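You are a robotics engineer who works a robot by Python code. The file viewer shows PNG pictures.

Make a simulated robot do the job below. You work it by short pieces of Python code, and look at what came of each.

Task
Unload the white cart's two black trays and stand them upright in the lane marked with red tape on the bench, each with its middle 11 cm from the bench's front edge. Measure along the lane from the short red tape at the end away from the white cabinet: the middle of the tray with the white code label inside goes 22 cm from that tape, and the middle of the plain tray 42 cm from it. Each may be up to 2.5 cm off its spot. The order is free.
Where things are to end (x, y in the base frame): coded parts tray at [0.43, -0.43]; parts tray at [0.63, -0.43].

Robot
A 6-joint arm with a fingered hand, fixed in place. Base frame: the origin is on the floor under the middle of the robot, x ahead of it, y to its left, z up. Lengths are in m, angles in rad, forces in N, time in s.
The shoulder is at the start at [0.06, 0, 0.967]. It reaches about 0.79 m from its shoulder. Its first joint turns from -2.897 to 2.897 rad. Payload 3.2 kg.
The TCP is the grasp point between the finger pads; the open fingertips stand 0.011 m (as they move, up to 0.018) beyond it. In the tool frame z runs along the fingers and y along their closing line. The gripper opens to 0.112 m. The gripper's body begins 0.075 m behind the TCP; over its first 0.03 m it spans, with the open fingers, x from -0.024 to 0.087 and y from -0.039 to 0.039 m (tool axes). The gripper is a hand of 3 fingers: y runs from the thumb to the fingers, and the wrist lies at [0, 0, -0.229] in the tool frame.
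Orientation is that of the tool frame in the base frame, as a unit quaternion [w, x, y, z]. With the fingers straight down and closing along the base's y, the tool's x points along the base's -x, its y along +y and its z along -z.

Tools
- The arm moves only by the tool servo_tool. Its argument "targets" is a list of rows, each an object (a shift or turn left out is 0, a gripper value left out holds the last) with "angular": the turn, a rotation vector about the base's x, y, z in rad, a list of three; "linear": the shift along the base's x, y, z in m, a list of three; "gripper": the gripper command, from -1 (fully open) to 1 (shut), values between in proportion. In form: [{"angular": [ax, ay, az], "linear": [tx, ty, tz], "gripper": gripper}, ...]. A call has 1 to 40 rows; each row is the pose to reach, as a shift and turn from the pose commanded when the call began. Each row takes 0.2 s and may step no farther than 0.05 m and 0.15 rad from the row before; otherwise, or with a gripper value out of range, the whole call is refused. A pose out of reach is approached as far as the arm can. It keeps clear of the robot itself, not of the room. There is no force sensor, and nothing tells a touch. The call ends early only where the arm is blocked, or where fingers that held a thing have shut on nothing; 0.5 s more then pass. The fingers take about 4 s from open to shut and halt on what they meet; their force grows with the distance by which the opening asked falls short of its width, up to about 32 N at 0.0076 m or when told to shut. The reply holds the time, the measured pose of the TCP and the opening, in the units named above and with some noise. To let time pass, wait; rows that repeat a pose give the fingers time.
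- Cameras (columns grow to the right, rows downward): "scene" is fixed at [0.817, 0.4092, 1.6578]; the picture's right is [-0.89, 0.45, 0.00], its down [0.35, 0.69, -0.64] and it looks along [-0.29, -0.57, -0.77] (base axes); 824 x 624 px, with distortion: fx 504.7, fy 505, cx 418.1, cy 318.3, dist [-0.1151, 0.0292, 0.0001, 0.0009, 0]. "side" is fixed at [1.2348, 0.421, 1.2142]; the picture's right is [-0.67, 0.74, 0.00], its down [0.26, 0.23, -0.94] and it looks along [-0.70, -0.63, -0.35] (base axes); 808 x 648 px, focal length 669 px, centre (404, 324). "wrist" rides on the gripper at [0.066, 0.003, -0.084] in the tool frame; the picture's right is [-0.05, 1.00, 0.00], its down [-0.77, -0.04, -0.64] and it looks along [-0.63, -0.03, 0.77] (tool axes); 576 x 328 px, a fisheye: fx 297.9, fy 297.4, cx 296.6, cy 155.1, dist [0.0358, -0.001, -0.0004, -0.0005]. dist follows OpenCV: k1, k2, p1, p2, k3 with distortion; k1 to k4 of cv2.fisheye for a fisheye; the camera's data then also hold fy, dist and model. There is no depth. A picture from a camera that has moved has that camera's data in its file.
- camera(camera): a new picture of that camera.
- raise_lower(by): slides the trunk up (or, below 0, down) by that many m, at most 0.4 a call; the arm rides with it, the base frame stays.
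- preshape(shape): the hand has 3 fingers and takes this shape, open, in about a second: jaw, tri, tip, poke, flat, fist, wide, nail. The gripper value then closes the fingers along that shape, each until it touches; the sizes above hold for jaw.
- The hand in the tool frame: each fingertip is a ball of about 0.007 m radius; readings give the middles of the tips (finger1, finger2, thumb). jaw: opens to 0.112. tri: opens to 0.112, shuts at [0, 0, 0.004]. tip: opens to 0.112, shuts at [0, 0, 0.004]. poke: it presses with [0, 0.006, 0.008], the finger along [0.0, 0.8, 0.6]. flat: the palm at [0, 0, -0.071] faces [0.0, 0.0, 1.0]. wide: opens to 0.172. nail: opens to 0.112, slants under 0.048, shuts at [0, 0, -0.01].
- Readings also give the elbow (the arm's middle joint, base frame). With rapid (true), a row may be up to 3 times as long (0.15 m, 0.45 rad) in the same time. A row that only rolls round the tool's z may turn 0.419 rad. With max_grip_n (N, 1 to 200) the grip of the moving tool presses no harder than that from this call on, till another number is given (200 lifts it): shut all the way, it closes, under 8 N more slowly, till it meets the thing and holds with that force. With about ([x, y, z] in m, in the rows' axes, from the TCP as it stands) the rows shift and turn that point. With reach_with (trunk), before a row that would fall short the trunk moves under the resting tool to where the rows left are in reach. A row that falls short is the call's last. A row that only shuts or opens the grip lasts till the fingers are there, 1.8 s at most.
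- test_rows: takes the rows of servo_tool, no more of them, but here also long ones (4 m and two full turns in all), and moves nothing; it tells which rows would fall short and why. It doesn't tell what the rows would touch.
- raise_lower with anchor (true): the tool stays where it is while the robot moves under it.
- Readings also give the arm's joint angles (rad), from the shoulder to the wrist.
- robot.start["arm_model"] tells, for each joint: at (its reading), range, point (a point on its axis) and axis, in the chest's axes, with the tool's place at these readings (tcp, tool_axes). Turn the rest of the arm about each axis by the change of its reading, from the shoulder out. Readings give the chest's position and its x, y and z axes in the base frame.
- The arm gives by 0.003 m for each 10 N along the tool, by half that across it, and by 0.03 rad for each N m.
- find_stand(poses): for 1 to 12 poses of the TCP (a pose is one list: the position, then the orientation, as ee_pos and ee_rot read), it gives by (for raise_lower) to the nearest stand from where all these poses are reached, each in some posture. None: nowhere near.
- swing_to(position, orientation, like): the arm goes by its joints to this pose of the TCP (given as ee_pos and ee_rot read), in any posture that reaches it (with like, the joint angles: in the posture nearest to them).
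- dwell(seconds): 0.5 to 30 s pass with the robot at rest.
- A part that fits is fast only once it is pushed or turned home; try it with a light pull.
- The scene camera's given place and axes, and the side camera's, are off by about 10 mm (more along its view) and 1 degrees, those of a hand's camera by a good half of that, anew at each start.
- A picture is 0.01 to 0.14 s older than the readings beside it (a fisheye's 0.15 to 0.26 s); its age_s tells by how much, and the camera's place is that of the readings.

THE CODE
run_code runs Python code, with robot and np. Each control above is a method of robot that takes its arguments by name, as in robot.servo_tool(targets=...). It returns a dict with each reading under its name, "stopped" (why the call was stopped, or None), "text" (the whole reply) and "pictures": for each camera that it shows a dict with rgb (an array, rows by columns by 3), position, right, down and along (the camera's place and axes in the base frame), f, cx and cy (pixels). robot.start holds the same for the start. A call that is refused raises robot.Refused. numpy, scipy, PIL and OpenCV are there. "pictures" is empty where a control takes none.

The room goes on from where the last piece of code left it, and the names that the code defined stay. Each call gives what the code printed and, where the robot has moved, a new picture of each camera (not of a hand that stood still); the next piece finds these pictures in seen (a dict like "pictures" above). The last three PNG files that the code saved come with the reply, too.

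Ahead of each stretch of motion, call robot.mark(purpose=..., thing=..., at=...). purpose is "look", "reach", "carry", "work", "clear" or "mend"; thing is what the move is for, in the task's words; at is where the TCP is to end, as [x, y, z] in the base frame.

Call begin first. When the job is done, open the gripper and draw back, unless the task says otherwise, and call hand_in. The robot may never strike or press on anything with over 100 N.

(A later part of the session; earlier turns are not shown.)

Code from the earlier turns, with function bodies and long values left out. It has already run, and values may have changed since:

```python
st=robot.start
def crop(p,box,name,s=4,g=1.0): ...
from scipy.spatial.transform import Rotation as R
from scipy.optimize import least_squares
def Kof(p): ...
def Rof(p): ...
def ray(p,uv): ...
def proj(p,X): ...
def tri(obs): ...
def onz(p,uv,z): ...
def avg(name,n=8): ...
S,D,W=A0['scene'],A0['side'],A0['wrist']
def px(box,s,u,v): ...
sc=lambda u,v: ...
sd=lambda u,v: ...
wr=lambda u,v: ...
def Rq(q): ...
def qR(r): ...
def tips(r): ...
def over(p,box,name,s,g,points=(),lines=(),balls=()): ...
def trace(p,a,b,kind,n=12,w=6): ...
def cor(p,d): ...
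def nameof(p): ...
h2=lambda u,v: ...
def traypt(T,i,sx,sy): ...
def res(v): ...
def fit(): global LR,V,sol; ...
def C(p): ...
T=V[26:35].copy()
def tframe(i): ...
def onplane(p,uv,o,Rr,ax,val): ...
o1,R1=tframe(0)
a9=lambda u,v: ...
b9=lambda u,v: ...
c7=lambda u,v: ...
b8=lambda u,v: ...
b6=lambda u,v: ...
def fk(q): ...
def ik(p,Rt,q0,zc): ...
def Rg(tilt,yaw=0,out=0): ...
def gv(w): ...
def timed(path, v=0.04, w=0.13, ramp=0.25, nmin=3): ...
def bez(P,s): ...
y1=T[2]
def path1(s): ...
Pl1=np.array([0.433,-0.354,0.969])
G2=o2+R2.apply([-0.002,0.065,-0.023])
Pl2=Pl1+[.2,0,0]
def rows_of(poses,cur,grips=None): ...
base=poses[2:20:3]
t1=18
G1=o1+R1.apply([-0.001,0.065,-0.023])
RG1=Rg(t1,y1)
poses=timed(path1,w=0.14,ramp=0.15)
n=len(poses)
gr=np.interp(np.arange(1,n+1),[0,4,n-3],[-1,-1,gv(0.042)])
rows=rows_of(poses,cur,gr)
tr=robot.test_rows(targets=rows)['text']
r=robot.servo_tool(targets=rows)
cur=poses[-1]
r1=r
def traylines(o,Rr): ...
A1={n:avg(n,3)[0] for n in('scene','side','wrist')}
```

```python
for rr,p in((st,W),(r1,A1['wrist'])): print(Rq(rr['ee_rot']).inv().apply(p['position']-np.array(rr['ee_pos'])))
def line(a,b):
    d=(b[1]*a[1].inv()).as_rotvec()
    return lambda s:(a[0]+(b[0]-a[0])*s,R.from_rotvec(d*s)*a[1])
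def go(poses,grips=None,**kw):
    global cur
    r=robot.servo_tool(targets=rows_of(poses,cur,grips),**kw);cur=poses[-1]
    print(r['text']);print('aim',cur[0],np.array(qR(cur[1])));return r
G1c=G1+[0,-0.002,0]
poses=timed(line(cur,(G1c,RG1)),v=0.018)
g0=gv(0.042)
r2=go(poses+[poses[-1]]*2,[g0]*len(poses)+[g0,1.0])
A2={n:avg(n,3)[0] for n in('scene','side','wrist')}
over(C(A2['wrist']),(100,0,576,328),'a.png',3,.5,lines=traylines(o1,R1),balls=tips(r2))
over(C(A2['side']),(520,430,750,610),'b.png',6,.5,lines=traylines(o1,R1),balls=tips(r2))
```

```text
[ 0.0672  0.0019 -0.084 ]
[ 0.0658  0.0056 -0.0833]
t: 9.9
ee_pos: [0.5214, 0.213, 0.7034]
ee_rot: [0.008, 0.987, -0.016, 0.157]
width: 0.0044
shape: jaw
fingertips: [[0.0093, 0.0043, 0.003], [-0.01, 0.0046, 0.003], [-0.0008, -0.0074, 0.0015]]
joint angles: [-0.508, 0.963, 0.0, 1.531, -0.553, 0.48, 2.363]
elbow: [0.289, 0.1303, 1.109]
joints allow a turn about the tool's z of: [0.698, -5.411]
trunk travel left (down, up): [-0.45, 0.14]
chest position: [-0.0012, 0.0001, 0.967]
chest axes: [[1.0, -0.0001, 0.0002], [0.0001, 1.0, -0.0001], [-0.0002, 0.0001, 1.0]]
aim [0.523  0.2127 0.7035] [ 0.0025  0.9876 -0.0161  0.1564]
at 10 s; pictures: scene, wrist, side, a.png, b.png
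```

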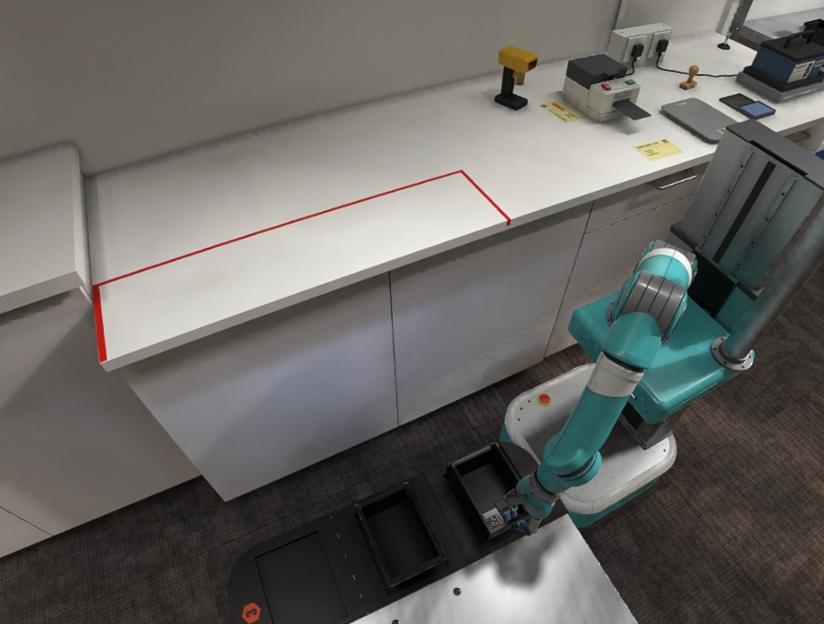

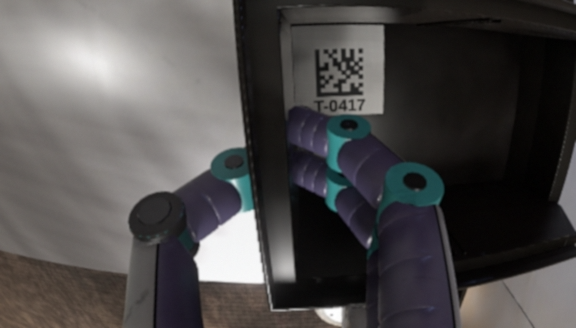

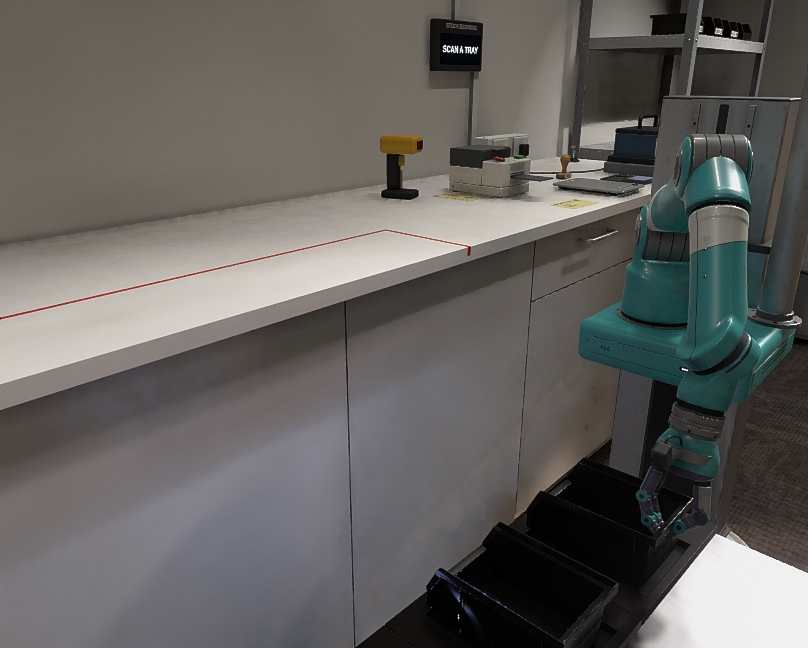

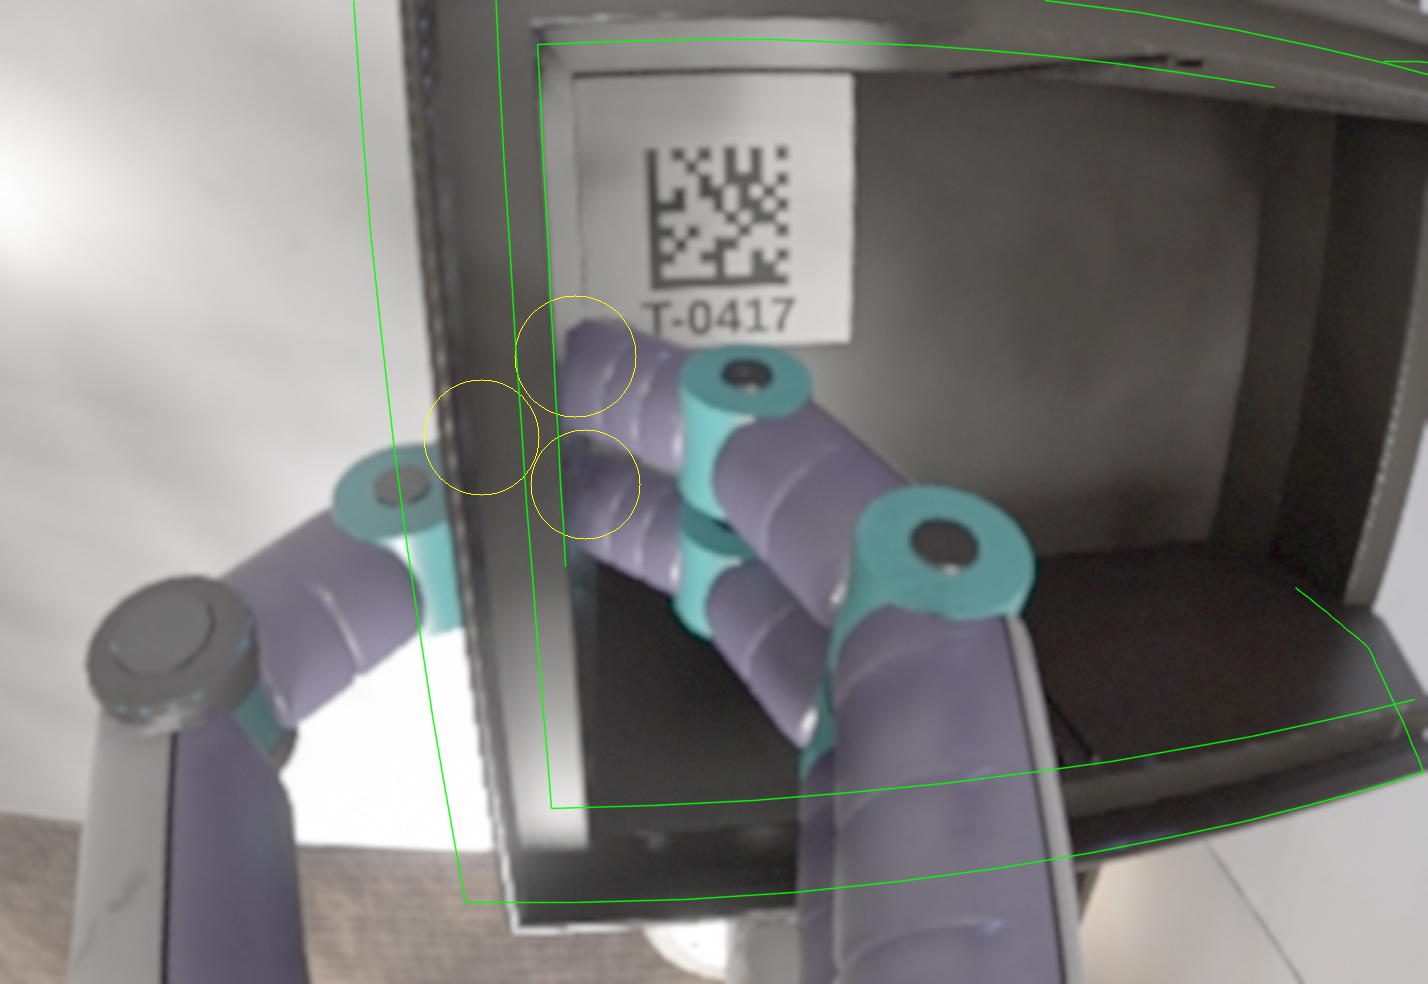

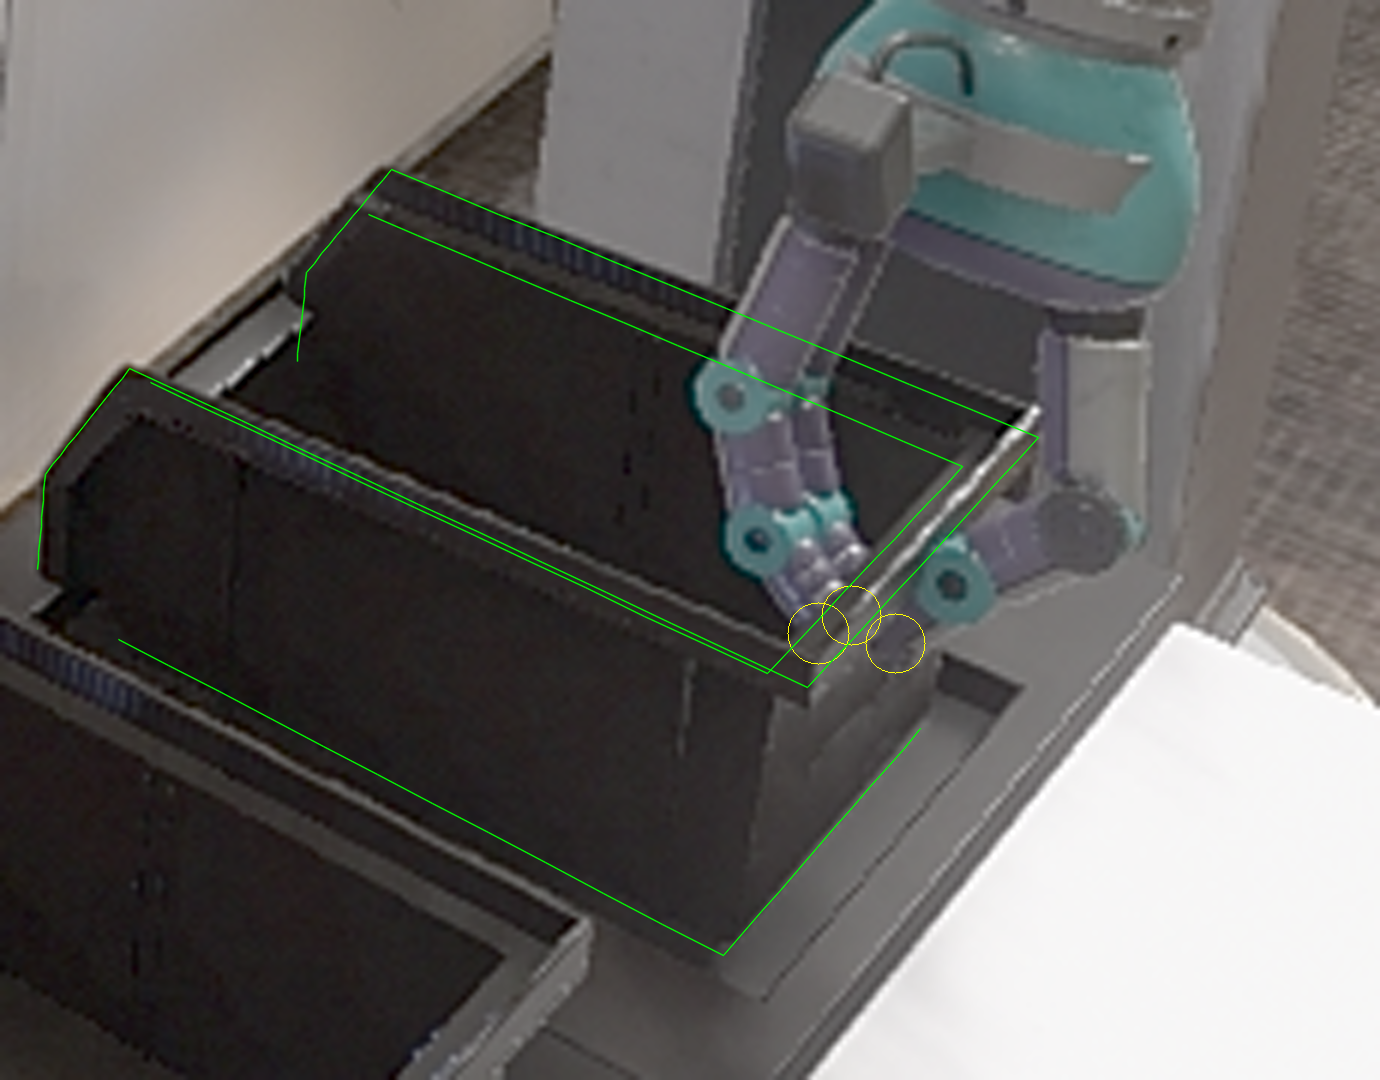

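```python
robot.mark(purpose='carry',thing='coded parts tray',at=Pl1.tolist())
poses=timed(line(cur,(cur[0]+[0,0,0.11],RG1)),v=0.022,ramp=0.35)
r3=go(poses)
A3={n:avg(n,3)[0] for n in('scene','side','wrist')}
over(C(A3['wrist']),(100,0,576,328),'a.png',3,.5,lines=traylines(o1+[0,0,.11],R1),balls=tips(r3))
over(C(A3['side']),(520,370,750,570),'b.png',6,.5,lines=traylines(o1+[0,0,.11],R1),balls=tips(r3))
```

```text
t: 12.0
ee_pos: [0.5215, 0.2117, 0.8135]
ee_rot: [0.002, 0.988, -0.017, 0.157]
width: 0.0032
shape: jaw
fingertips: [[0.0097, 0.0051, 0.0043], [-0.01, 0.0046, 0.003], [0.0, -0.0043, 0.0011]]
joint angles: [-0.499, 0.717, 0.0, 1.531, -0.456, 0.737, 2.103]
elbow: [0.2506, 0.1065, 1.1661]
joints allow a turn about the tool's z of: [0.873, -5.061]
trunk travel left (down, up): [-0.45, 0.14]
chest position: [-0.0009, 0.0001, 0.967]
chest axes: [[1.0, 0.0, -0.0001], [0.0, 1.0, -0.0001], [0.0001, 0.0001, 1.0]]
aim [0.523  0.2127 0.8135] [ 0.0025  0.9876 -0.0161  0.1564]
at 12 s; pictures: scene, wrist, side, a.png, b.png
```

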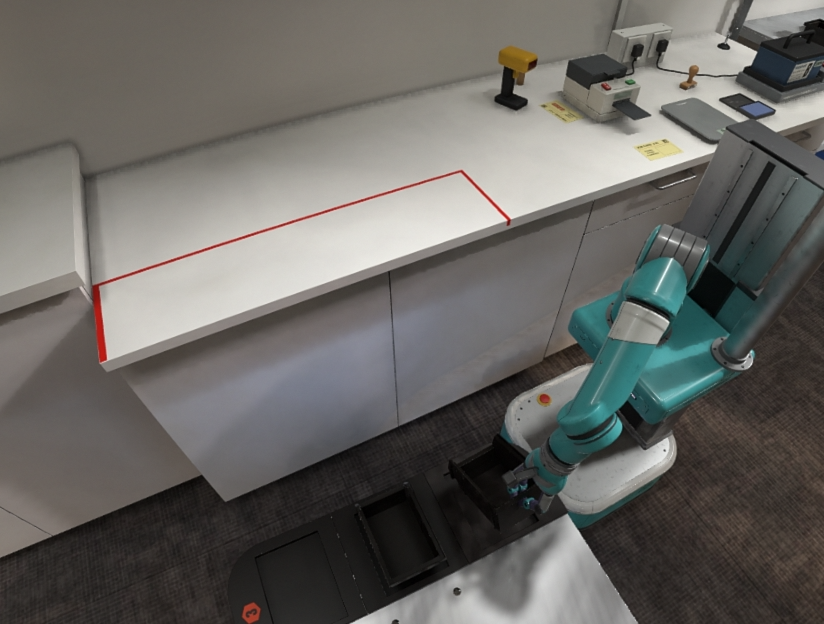

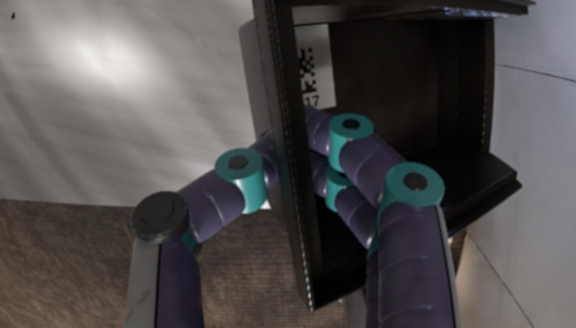

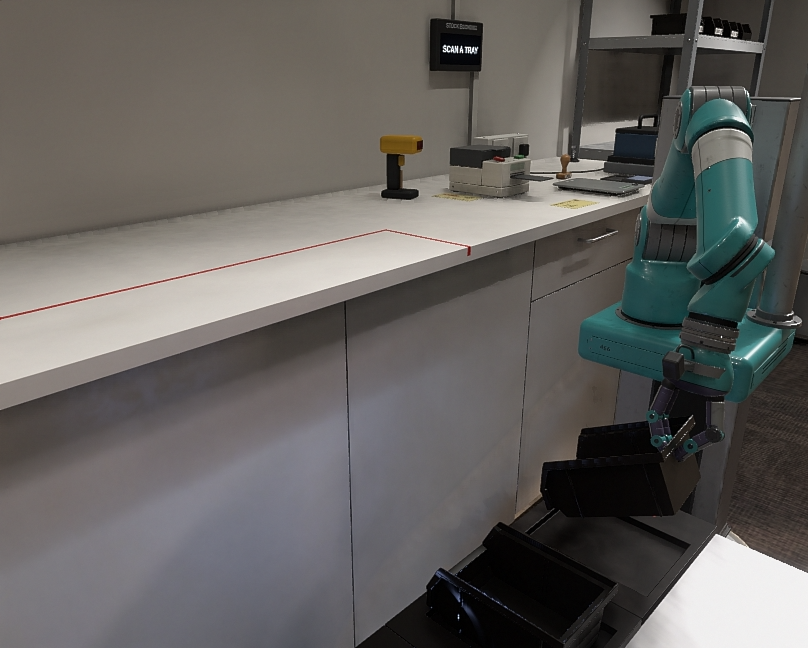

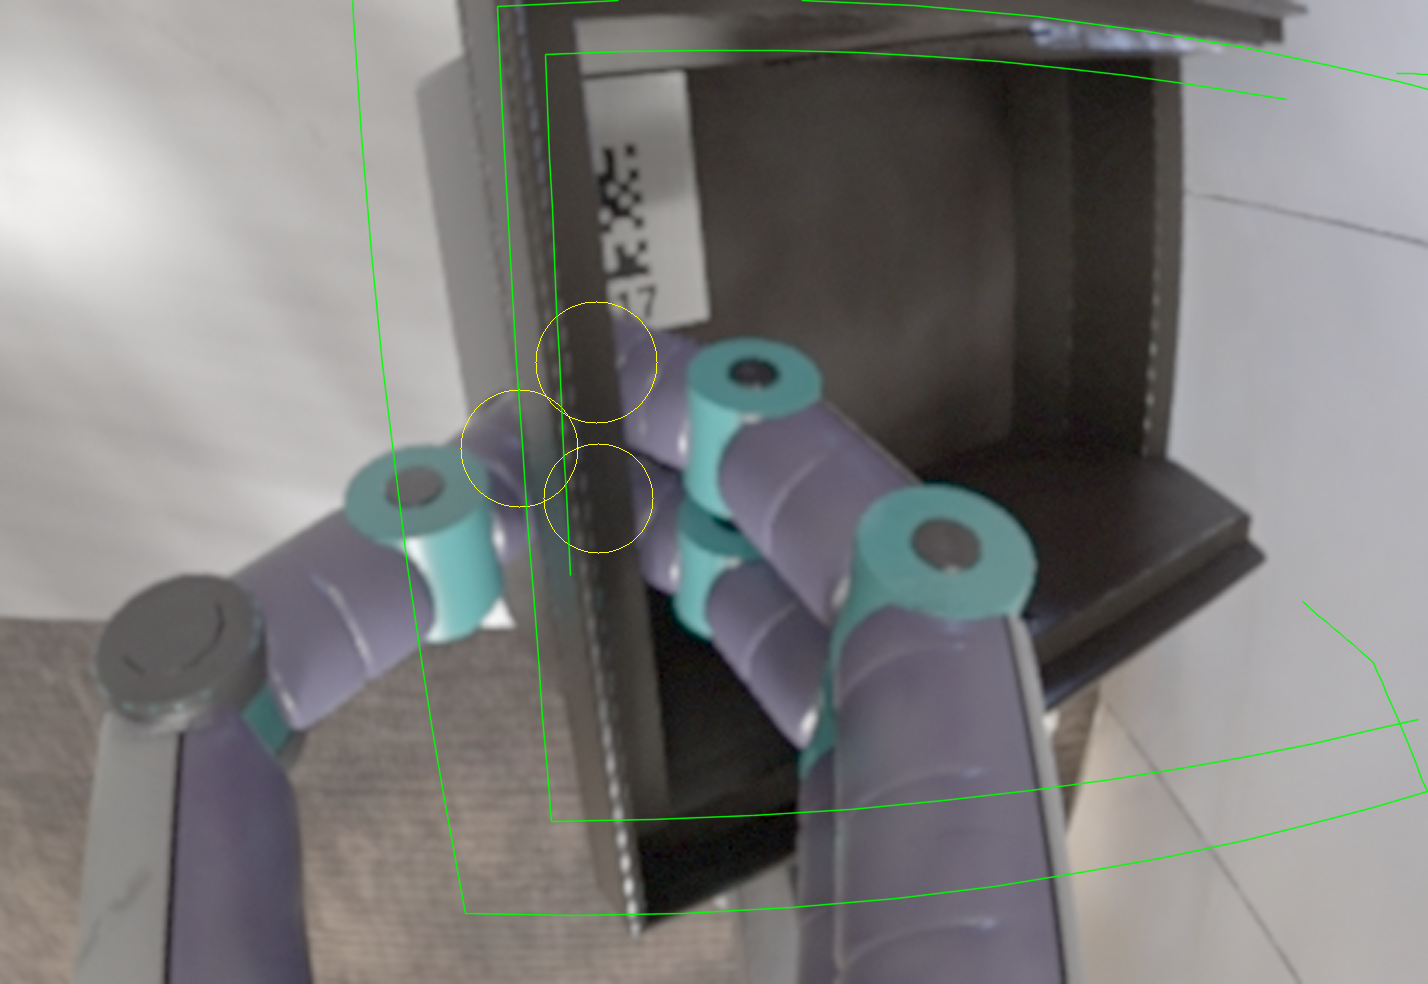

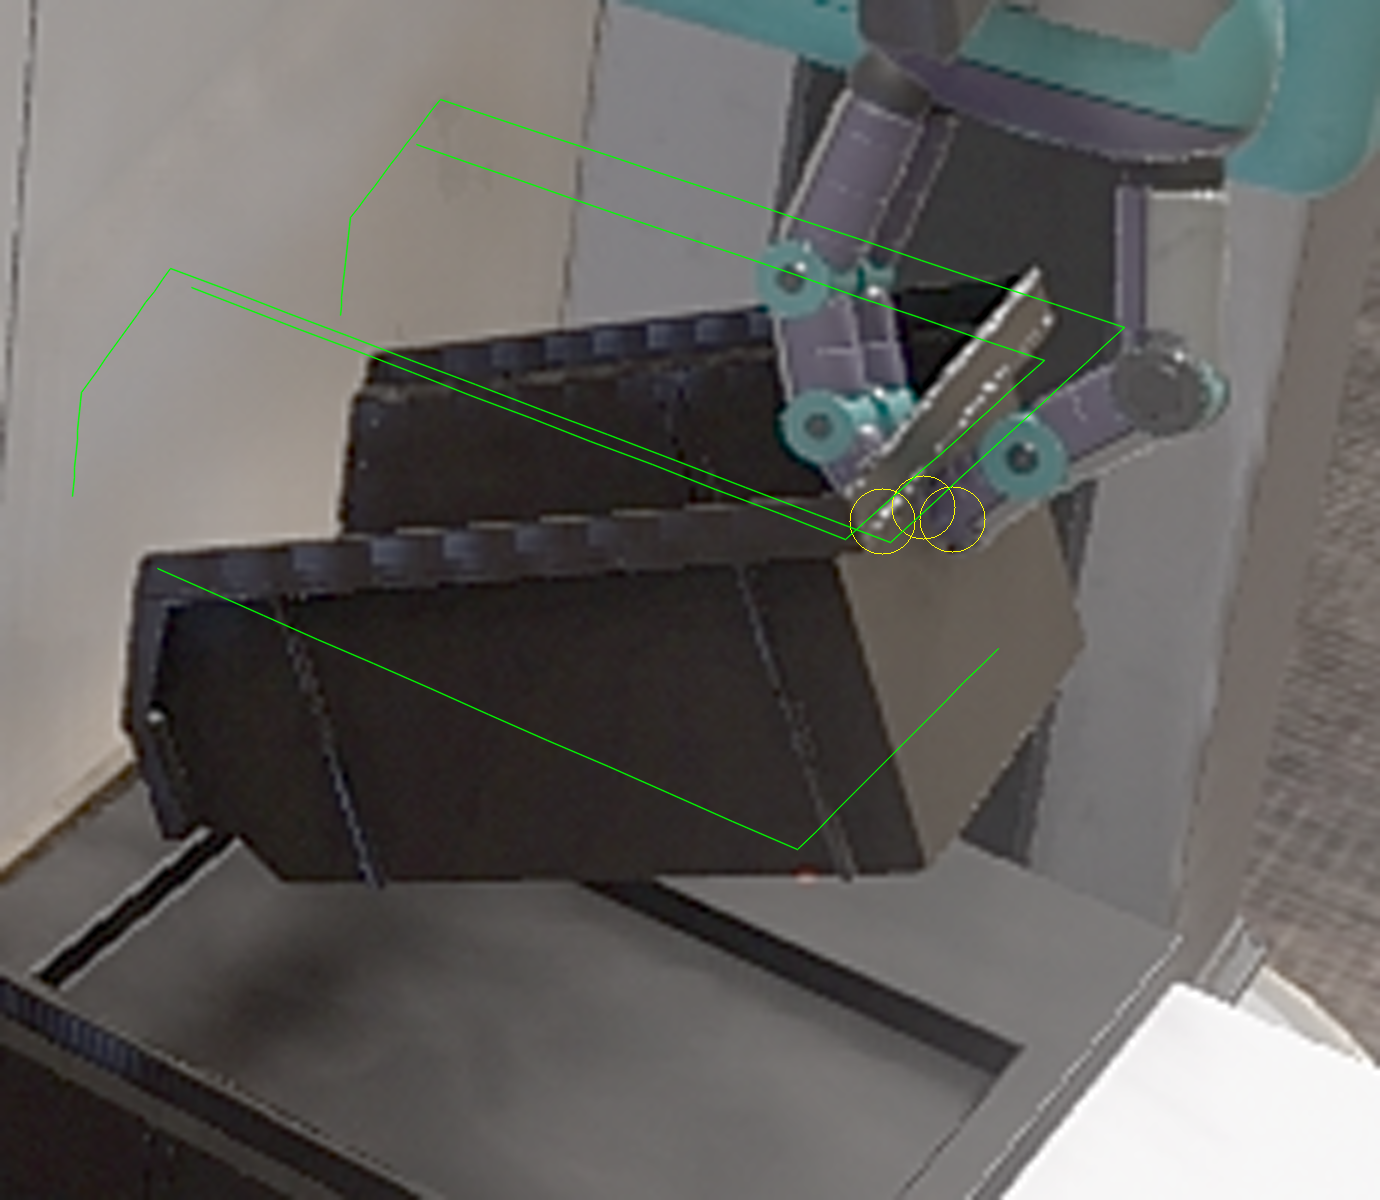

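```python
MP=dict(rl=[-.055,.075,0],rh=[.055,.075,0],fl=[-.055,-.0745,0],fh=[.055,-.0745,0],nose=[.055,-.0937,-.036],noseb=[.055,-.0923,-.061],bh=[.047,.0645,-.075],bl=[-.047,.0645,-.075])
def fittray(obs,o0,R0):
    def f(v):
        Rr=R.from_rotvec(v[3:])*R0
        return np.concatenate([(proj(p,o0+v[:3]+Rr.apply(MP[k]))[0]-uv)/s for p,k,uv,s in obs])
    s=least_squares(f,np.zeros(6),x_scale=.01);print('res',s.fun.round(1))
    return o0+s.x[:3],R.from_rotvec(s.x[3:])*R0
d_=C(A3['side']);w_=C(A3['wrist']);b=lambda u,v:px((520,370),6,u,v);a=lambda u,v:px((100,0),3,u,v)
obs=[(d_,'rl',b(1036,266),.7),(d_,'rh',b(846,497),1),(d_,'fl',b(368,353),.7),(d_,'fh',b(143,555),.7),(d_,'nose',b(123,725),1),(d_,'noseb',b(165,838),1),(d_,'bh',b(925,868),.7),(d_,'bl',b(1087,642),.7),
 (w_,'rl',a(637,932),6),(w_,'fl',a(1266,557),4),(w_,'fh',a(1305,10),4)]
ot,Rt=fittray(obs,o1+[0,0,.09],R1)
print(ot,Rt.as_rotvec(degrees=True),Rt.as_euler('ZXY',degrees=True))
oh=cur[1].inv().apply(ot-cur[0]);Rh=cur[1].inv()*Rt
print('turn in tool axes',(Rh*(RG1.inv()*R1).inv()).as_rotvec(degrees=True))
print('TCP in tray',Rt.inv().apply(cur[0]-ot),'tips',Rt.inv().apply(tips(r3)-ot))
print('tool axes in tray',Rh.inv().as_matrix().T)
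over(d_,(520,370,750,570),'b.png',6,.5,lines=traylines(ot,Rt),balls=tips(r3))
over(C(A3['scene']),(430,415,590,545),'c.png',7,.5,lines=traylines(ot,Rt),balls=tips(r3))
```

```text
res [-1.2  1.9 -0.7  0.5  1.3 -0.2  0.   0.7 -0.2 -0.3  0.2 -0.8  1.2 -1.3 -0.9 -0.4 -1.   0.7  0.   0.4  0.3 -1.3]
[0.5266 0.1428 0.8082] [25.8794  0.8578  2.9256] [ 2.9307 25.89    0.1991]
turn in tool axes [26.0711 -1.279   3.4677]
TCP in tray [ 0.0001  0.0654 -0.0257] tips [[ 0.0086  0.0586 -0.0237]
 [-0.0104  0.0584 -0.0291]
 [-0.0008  0.0679 -0.0281]]
tool axes in tray [[ 0.9466  0.0634  0.316 ]
 [-0.0851 -0.8965  0.4348]
 [ 0.3109 -0.4385 -0.8432]]
at 12 s; pictures: b.png, c.png
```

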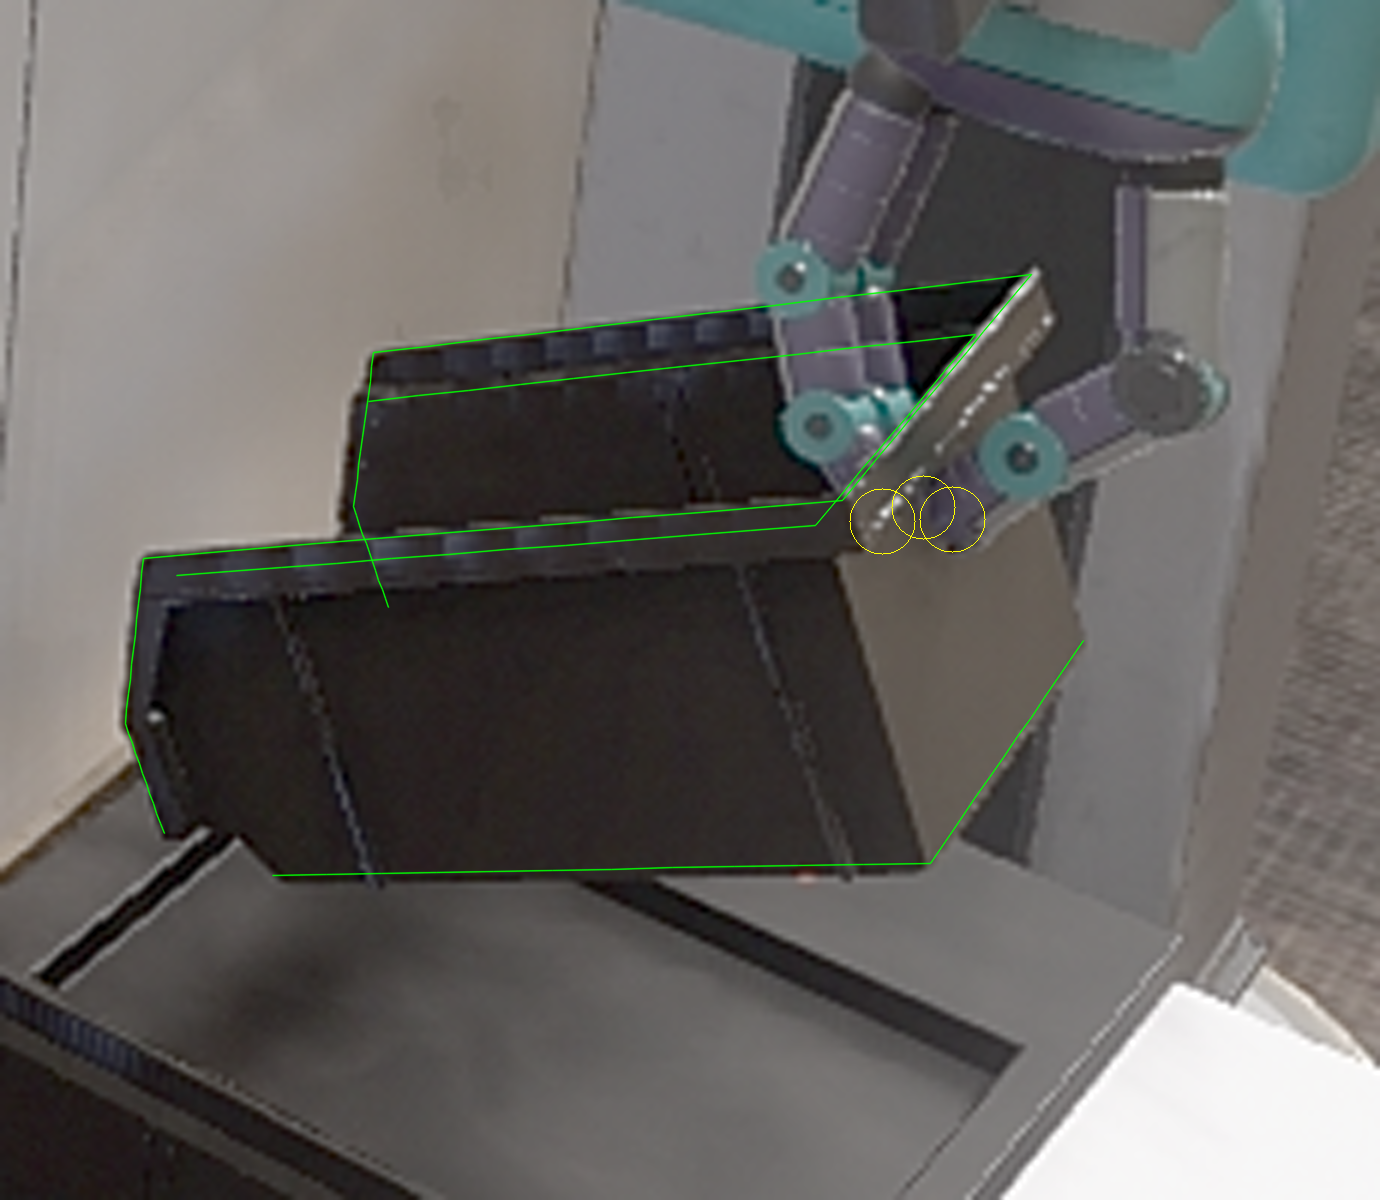

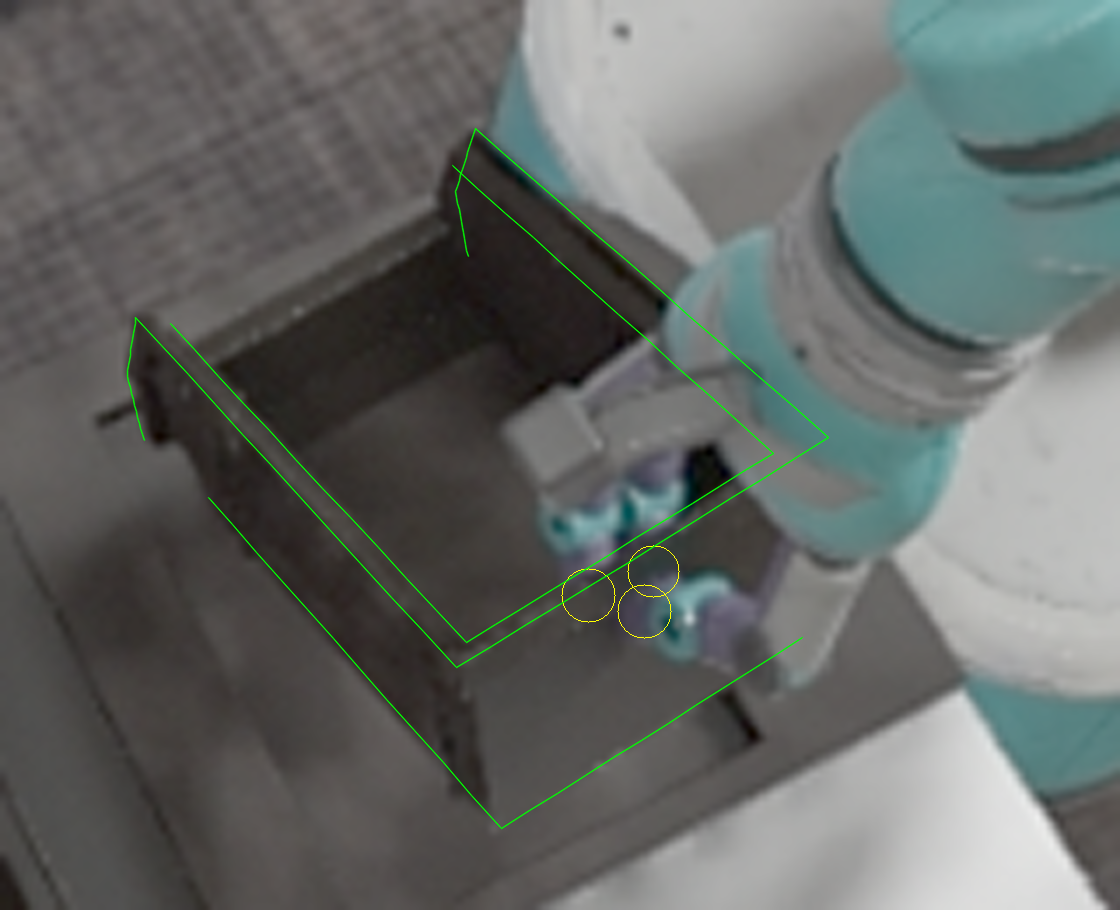

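```python
ZB=V[18]
def hand_for(o,Rr,oh,Rh):
    Rt_=Rr*Rh.inv();return o-Rt_.apply(oh),Rt_
tgt1=np.array([0.432,-0.420,ZB+0.075])
end=hand_for(tgt1+[0,0.004,0.042],R.identity(),oh,Rh);print(end[0],end[1].as_matrix().T)
c0=cur;dr=(end[1]*c0[1].inv()).as_rotvec()
sm=lambda u:(lambda x:x*x*(3-2*x))(np.clip(u,0,1))
def path(s): return bez([c0[0],c0[0]+[-.02,-.02,.22],[.45,-.12,1.10],end[0]],s),R.from_rotvec(dr*sm(s/0.7))*c0[1]
poses=timed(path,v=0.042,w=0.08,ramp=0.3);print(len(poses))
corners=np.array([[sx*.055,y,z] for sx in(-1,1) for y,z in((-.094,-.061),(-.076,-.077),(.065,-.077))])
q=np.array(r3['joint angles'])
for p,rr in poses:
    q,e=ik(p,rr,q,.967);cs=p+rr.apply(oh)+(rr*Rh).apply(corners)
    print(p,q.round(2),round(e,4),'ymin %.3f zmin %.3f'%(cs[:,1].min(),cs[:,2].min()))
```

```text
[ 0.4321 -0.3506  1.0086] [[ 0.9466  0.0634  0.316 ]
 [-0.0851 -0.8965  0.4348]
 [ 0.3109 -0.4385 -0.8432]]
24
[0.5228 0.2125 0.8164] [-0.5   0.72  0.    1.51 -0.46  0.76  2.09] 0.0 ymin 0.082 zmin 0.708
[0.522  0.2114 0.8248] [-0.5   0.7   0.    1.51 -0.46  0.79  2.08] 0.0 ymin 0.081 zmin 0.717
[0.5205 0.209  0.8387] [-0.5   0.67  0.    1.5  -0.46  0.82  2.05] 0.0 ymin 0.078 zmin 0.731
[0.5183 0.2042 0.8579] [-0.49  0.63  0.    1.5  -0.48  0.88  2.02] 0.0 ymin 0.072 zmin 0.751
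[0.5152 0.1955 0.8818] [-0.49  0.58  0.    1.49 -0.5   0.96  1.98] 0.0 ymin 0.062 zmin 0.777
[0.5109 0.1811 0.9092] [-0.48  0.53  0.    1.48 -0.55  1.05  1.94] 0.0 ymin 0.045 zmin 0.808
[0.5053 0.1592 0.9384] [-0.46  0.46  0.    1.47 -0.61  1.16  1.88] 0.0 ymin 0.019 zmin 0.842
[0.4989 0.1302 0.9665] [-0.43  0.4   0.    1.48 -0.69  1.26  1.81] 0.0 ymin -0.015 zmin 0.878
[0.4922 0.0972 0.9898] [-0.4   0.34  0.    1.49 -0.76  1.33  1.75] 0.0 ymin -0.052 zmin 0.909
[0.4856 0.0615 1.0087] [-0.35  0.28  0.    1.51 -0.82  1.38  1.68] 0.0 ymin -0.091 zmin 0.935
[0.4791 0.0239 1.0235] [-0.29  0.23  0.    1.55 -0.86  1.39  1.62] 0.0 ymin -0.131 zmin 0.957
[ 0.4727 -0.015   1.0345] [-0.21  0.18  0.    1.59 -0.89  1.38  1.55] 0.0 ymin -0.172 zmin 0.975
[ 0.4666 -0.0548  1.0422] [-0.12  0.14  0.    1.62 -0.89  1.34  1.49] 0.0 ymin -0.213 zmin 0.987
[ 0.4608 -0.095   1.0468] [-0.01  0.12  0.    1.65 -0.87  1.29  1.41] 0.0 ymin -0.254 zmin 0.995
[ 0.4552 -0.1356  1.0484] [ 0.11  0.1   0.    1.66 -0.82  1.22  1.32] 0.0 ymin -0.295 zmin 0.997
[ 0.45   -0.1762  1.0472] [ 0.23  0.11  0.    1.66 -0.75  1.15  1.21] 0.0 ymin -0.336 zmin 0.996
[ 0.4452 -0.2166  1.0432] [ 0.35  0.13  0.    1.64 -0.68  1.08  1.11] 0.0 ymin -0.376 zmin 0.992
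[ 0.4412 -0.2529  1.0372] [ 0.46  0.17  0.    1.61 -0.61  1.02  1.01] 0.0 ymin -0.412 zmin 0.986
[ 0.438  -0.2833  1.0303] [ 0.54  0.21  0.    1.58 -0.56  0.98  0.93] 0.0 ymin -0.443 zmin 0.979
[ 0.4357 -0.3078  1.0235] [ 0.6   0.25  0.    1.55 -0.51  0.95  0.86] 0.0 ymin -0.467 zmin 0.972
[ 0.434  -0.3267  1.0175] [ 0.64  0.29  0.    1.52 -0.48  0.93  0.82] 0.0 ymin -0.486 zmin 0.966
[ 0.4329 -0.3401  1.0127] [ 0.67  0.32  0.    1.5  -0.46  0.91  0.78] 0.0 ymin -0.499 zmin 0.961
[ 0.4323 -0.348   1.0097] [ 0.69  0.33  0.    1.49 -0.44  0.91  0.76] 0.0 ymin -0.507 zmin 0.958
[ 0.4321 -0.3506  1.0086] [ 0.69  0.34  0.    1.48 -0.44  0.9   0.76] 0.0 ymin -0.510 zmin 0.957
at 12 s; pictures: none, as the robot has not moved
```

```python
tr=robot.test_rows(targets=rows_of(poses,cur))['text'];assert tr.startswith('every row'),tr
robot.mark(purpose='carry',thing='coded parts tray',at=[0.432,-0.355,0.966])
r4=go(poses)
A4={n:avg(n,3)[0] for n in('scene','side','wrist')}
op,Rp=cur[0]+cur[1].apply(oh),cur[1]*Rh
def boxat(p,X,w,h):
    u,v=proj(p,X)[0];H,Wd=p['rgb'].shape[:2];x0=int(np.clip(u-w/2,0,Wd-w));y0=int(np.clip(v-h/2,0,H-h));return(x0,y0,x0+w,y0+h)
def show(A,op,Rp,r,g=.55):
    global bD,bS
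    bD=boxat(C(A['side']),op+[0,0,-.02],200,150);bS=boxat(C(A['scene']),op+[0,0,-.02],150,140);print(bD,bS)
    over(C(A['side']),bD,'b.png',7,g,lines=traylines(op,Rp),balls=tips(r))
    over(C(A['scene']),bS,'c.png',7,g,lines=traylines(op,Rp),balls=tips(r))
show(A4,op,Rp,r4)
```

```text
t: 17.2
ee_pos: [0.4313, -0.3523, 1.0075]
ee_rot: [0.227, 0.96, -0.007, 0.164]
width: 0.0027
shape: jaw
fingertips: [[0.0097, 0.0034, 0.0036], [-0.01, 0.0046, 0.003], [-0.0001, -0.0061, 0.0017]]
joint angles: [0.7, 0.337, 0.0, 1.494, -0.429, 0.892, 0.754]
elbow: [0.1583, -0.0815, 1.2343]
joints allow a turn about the tool's z of: [2.269, -3.665]
trunk travel left (down, up): [-0.45, 0.14]
chest position: [-0.001, -0.0001, 0.967]
chest axes: [[1.0, 0.0, 0.0], [0.0, 1.0, 0.0001], [0.0, -0.0001, 1.0]]
aim [ 0.4321 -0.3506  1.0086] [ 0.2274  0.96   -0.0057  0.1632]
(249, 129, 449, 279) (329, 116, 479, 256)
at 17 s; pictures: scene, wrist, side, b.png, c.png
```

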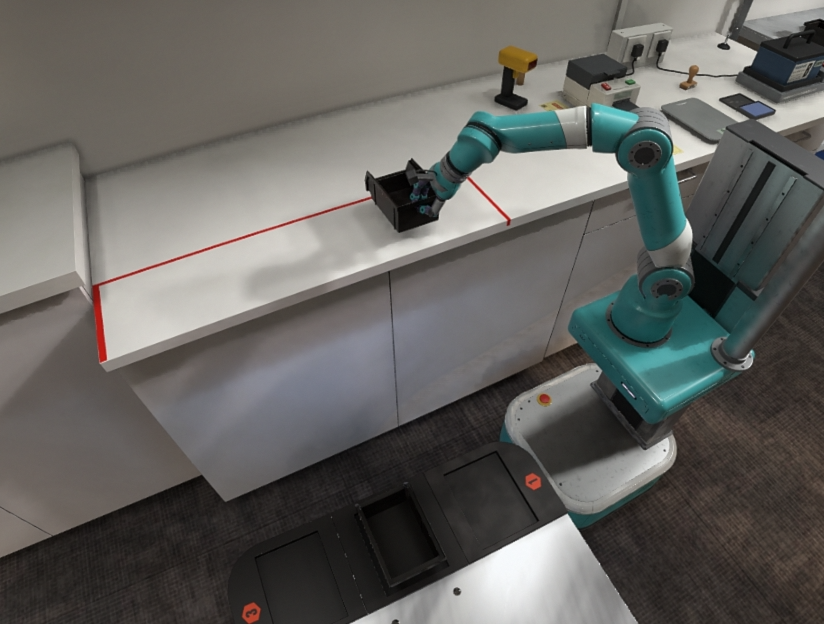

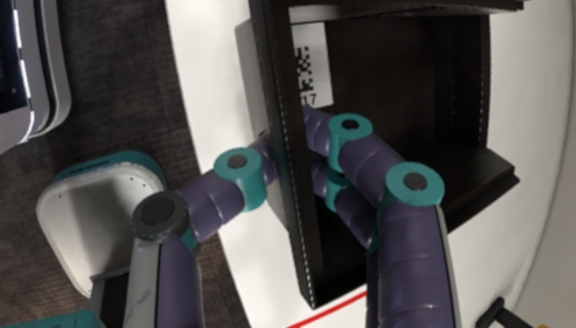

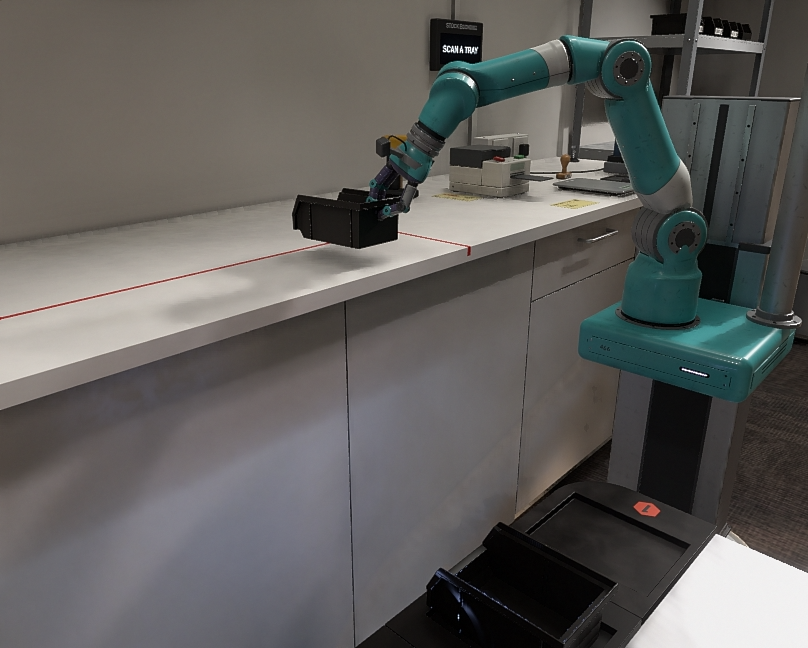

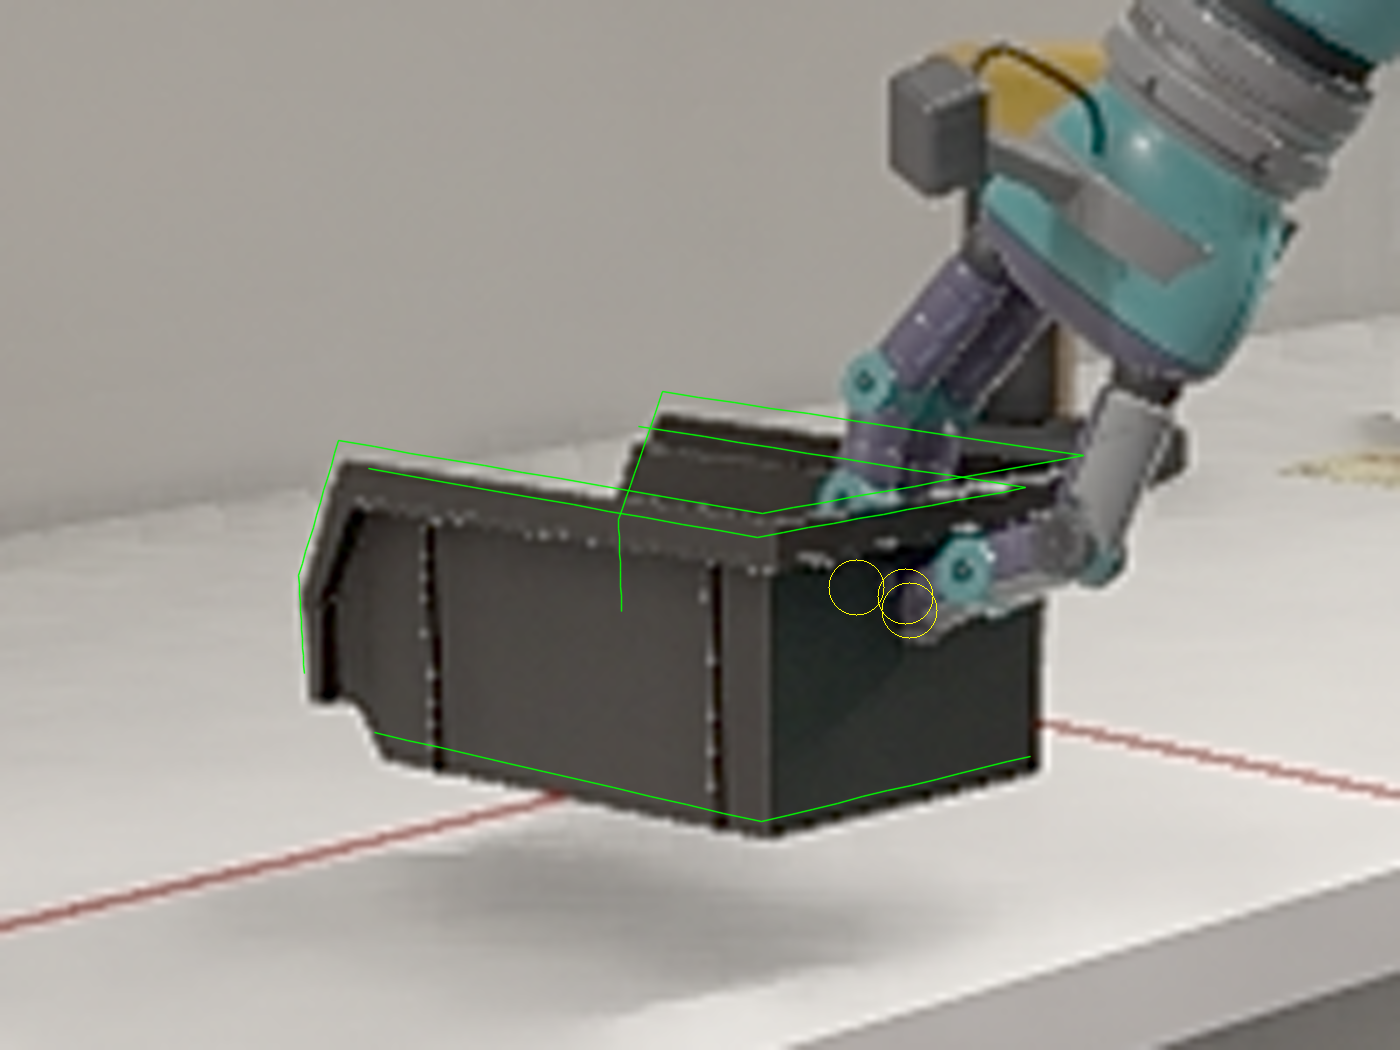

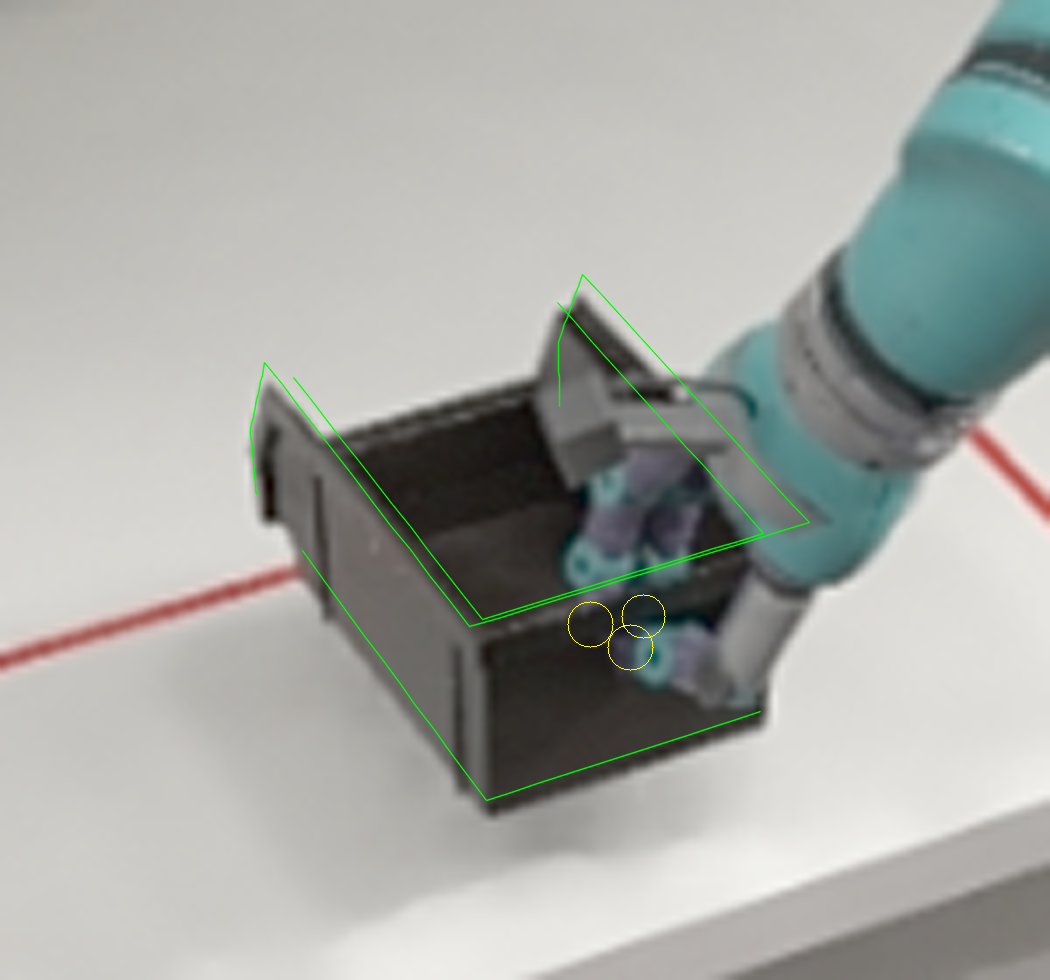

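```python
MP['bfh']=[.047,-.076,-.075]
d_=C(A4['side']);s_=C(A4['scene']);b=lambda u,v:px(bD,7,u,v);c=lambda u,v:px(bS,7,u,v)
obs=[(d_,'fl',b(660,412),.7),(d_,'fh',b(342,460),.7),(d_,'rh',b(770,528),1),(d_,'nose',b(303,598),1),(d_,'noseb',b(310,700),1),(d_,'bh',b(770,838),.7),(d_,'bl',b(1042,771),.7),(d_,'bfh',b(383,759),1),
(s_,'fl',c(580,295),1),(s_,'fh',c(268,381),1),(s_,'rh',c(476,635),1),(s_,'bh',c(492,815),1),(s_,'bl',c(767,722),1)]
ot4,Rt4=fittray(obs,op,Rp);print(ot4,op,Rt4.as_rotvec(degrees=True))
print(ot4+Rt4.apply([MP['bh'],MP['bl'],MP['bfh']]),ZB)
```

```text
res [ 0.6  0.3  0.1  0.7  0.2 -0.1 -0.2  0.2  0.2 -0.3  0.6 -0.3 -0.8 -0.2 -0.4 -0.5  0.2 -0.6 -0.3  0.  -0.1  0.5  0.1 -0.2 -0.3  0.2]
[ 0.432  -0.4144  1.03  ] [ 0.432  -0.416   1.0343] [ 0.8806 -0.065   0.5947]
[[ 0.4784 -0.3483  0.9561]
 [ 0.3844 -0.3493  0.956 ]
 [ 0.4799 -0.4888  0.9539]] 0.9173484373350137
at 17 s; pictures: none, as the robot has not moved
```

```python
endp=cur[0]+[0,-0.005,-0.040]
robot.mark(purpose='carry',thing='coded parts tray',at=endp.tolist())
r5=go(timed(line(cur,(endp,cur[1])),v=0.012,ramp=0.4))
A5={n:avg(n,2)[0] for n in('scene','side')}
show(A5,tgt1,R.identity(),r5)
```

```text
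t: 18.7
ee_pos: [0.4301, -0.3568, 0.969]
ee_rot: [0.228, 0.96, -0.006, 0.165]
width: 0.0032
shape: jaw
fingertips: [[0.0097, 0.0034, 0.0036], [-0.01, 0.0046, 0.003], [-0.0001, -0.0061, 0.0017]]
joint angles: [0.709, 0.375, 0.0, 1.588, -0.414, 0.735, 0.829]
elbow: [0.1647, -0.0946, 1.2268]
joints allow a turn about the tool's z of: [2.094, -3.84]
trunk travel left (down, up): [-0.45, 0.14]
chest position: [-0.0012, 0.0002, 0.9671]
chest axes: [[1.0, 0.0001, 0.0002], [-0.0001, 1.0, -0.0002], [-0.0002, 0.0002, 1.0]]
aim [ 0.4321 -0.3556  0.9686] [ 0.2274  0.96   -0.0057  0.1632]
(248, 152, 448, 302) (328, 131, 478, 271)
at 19 s; pictures: scene, wrist, side, b.png, c.png
```

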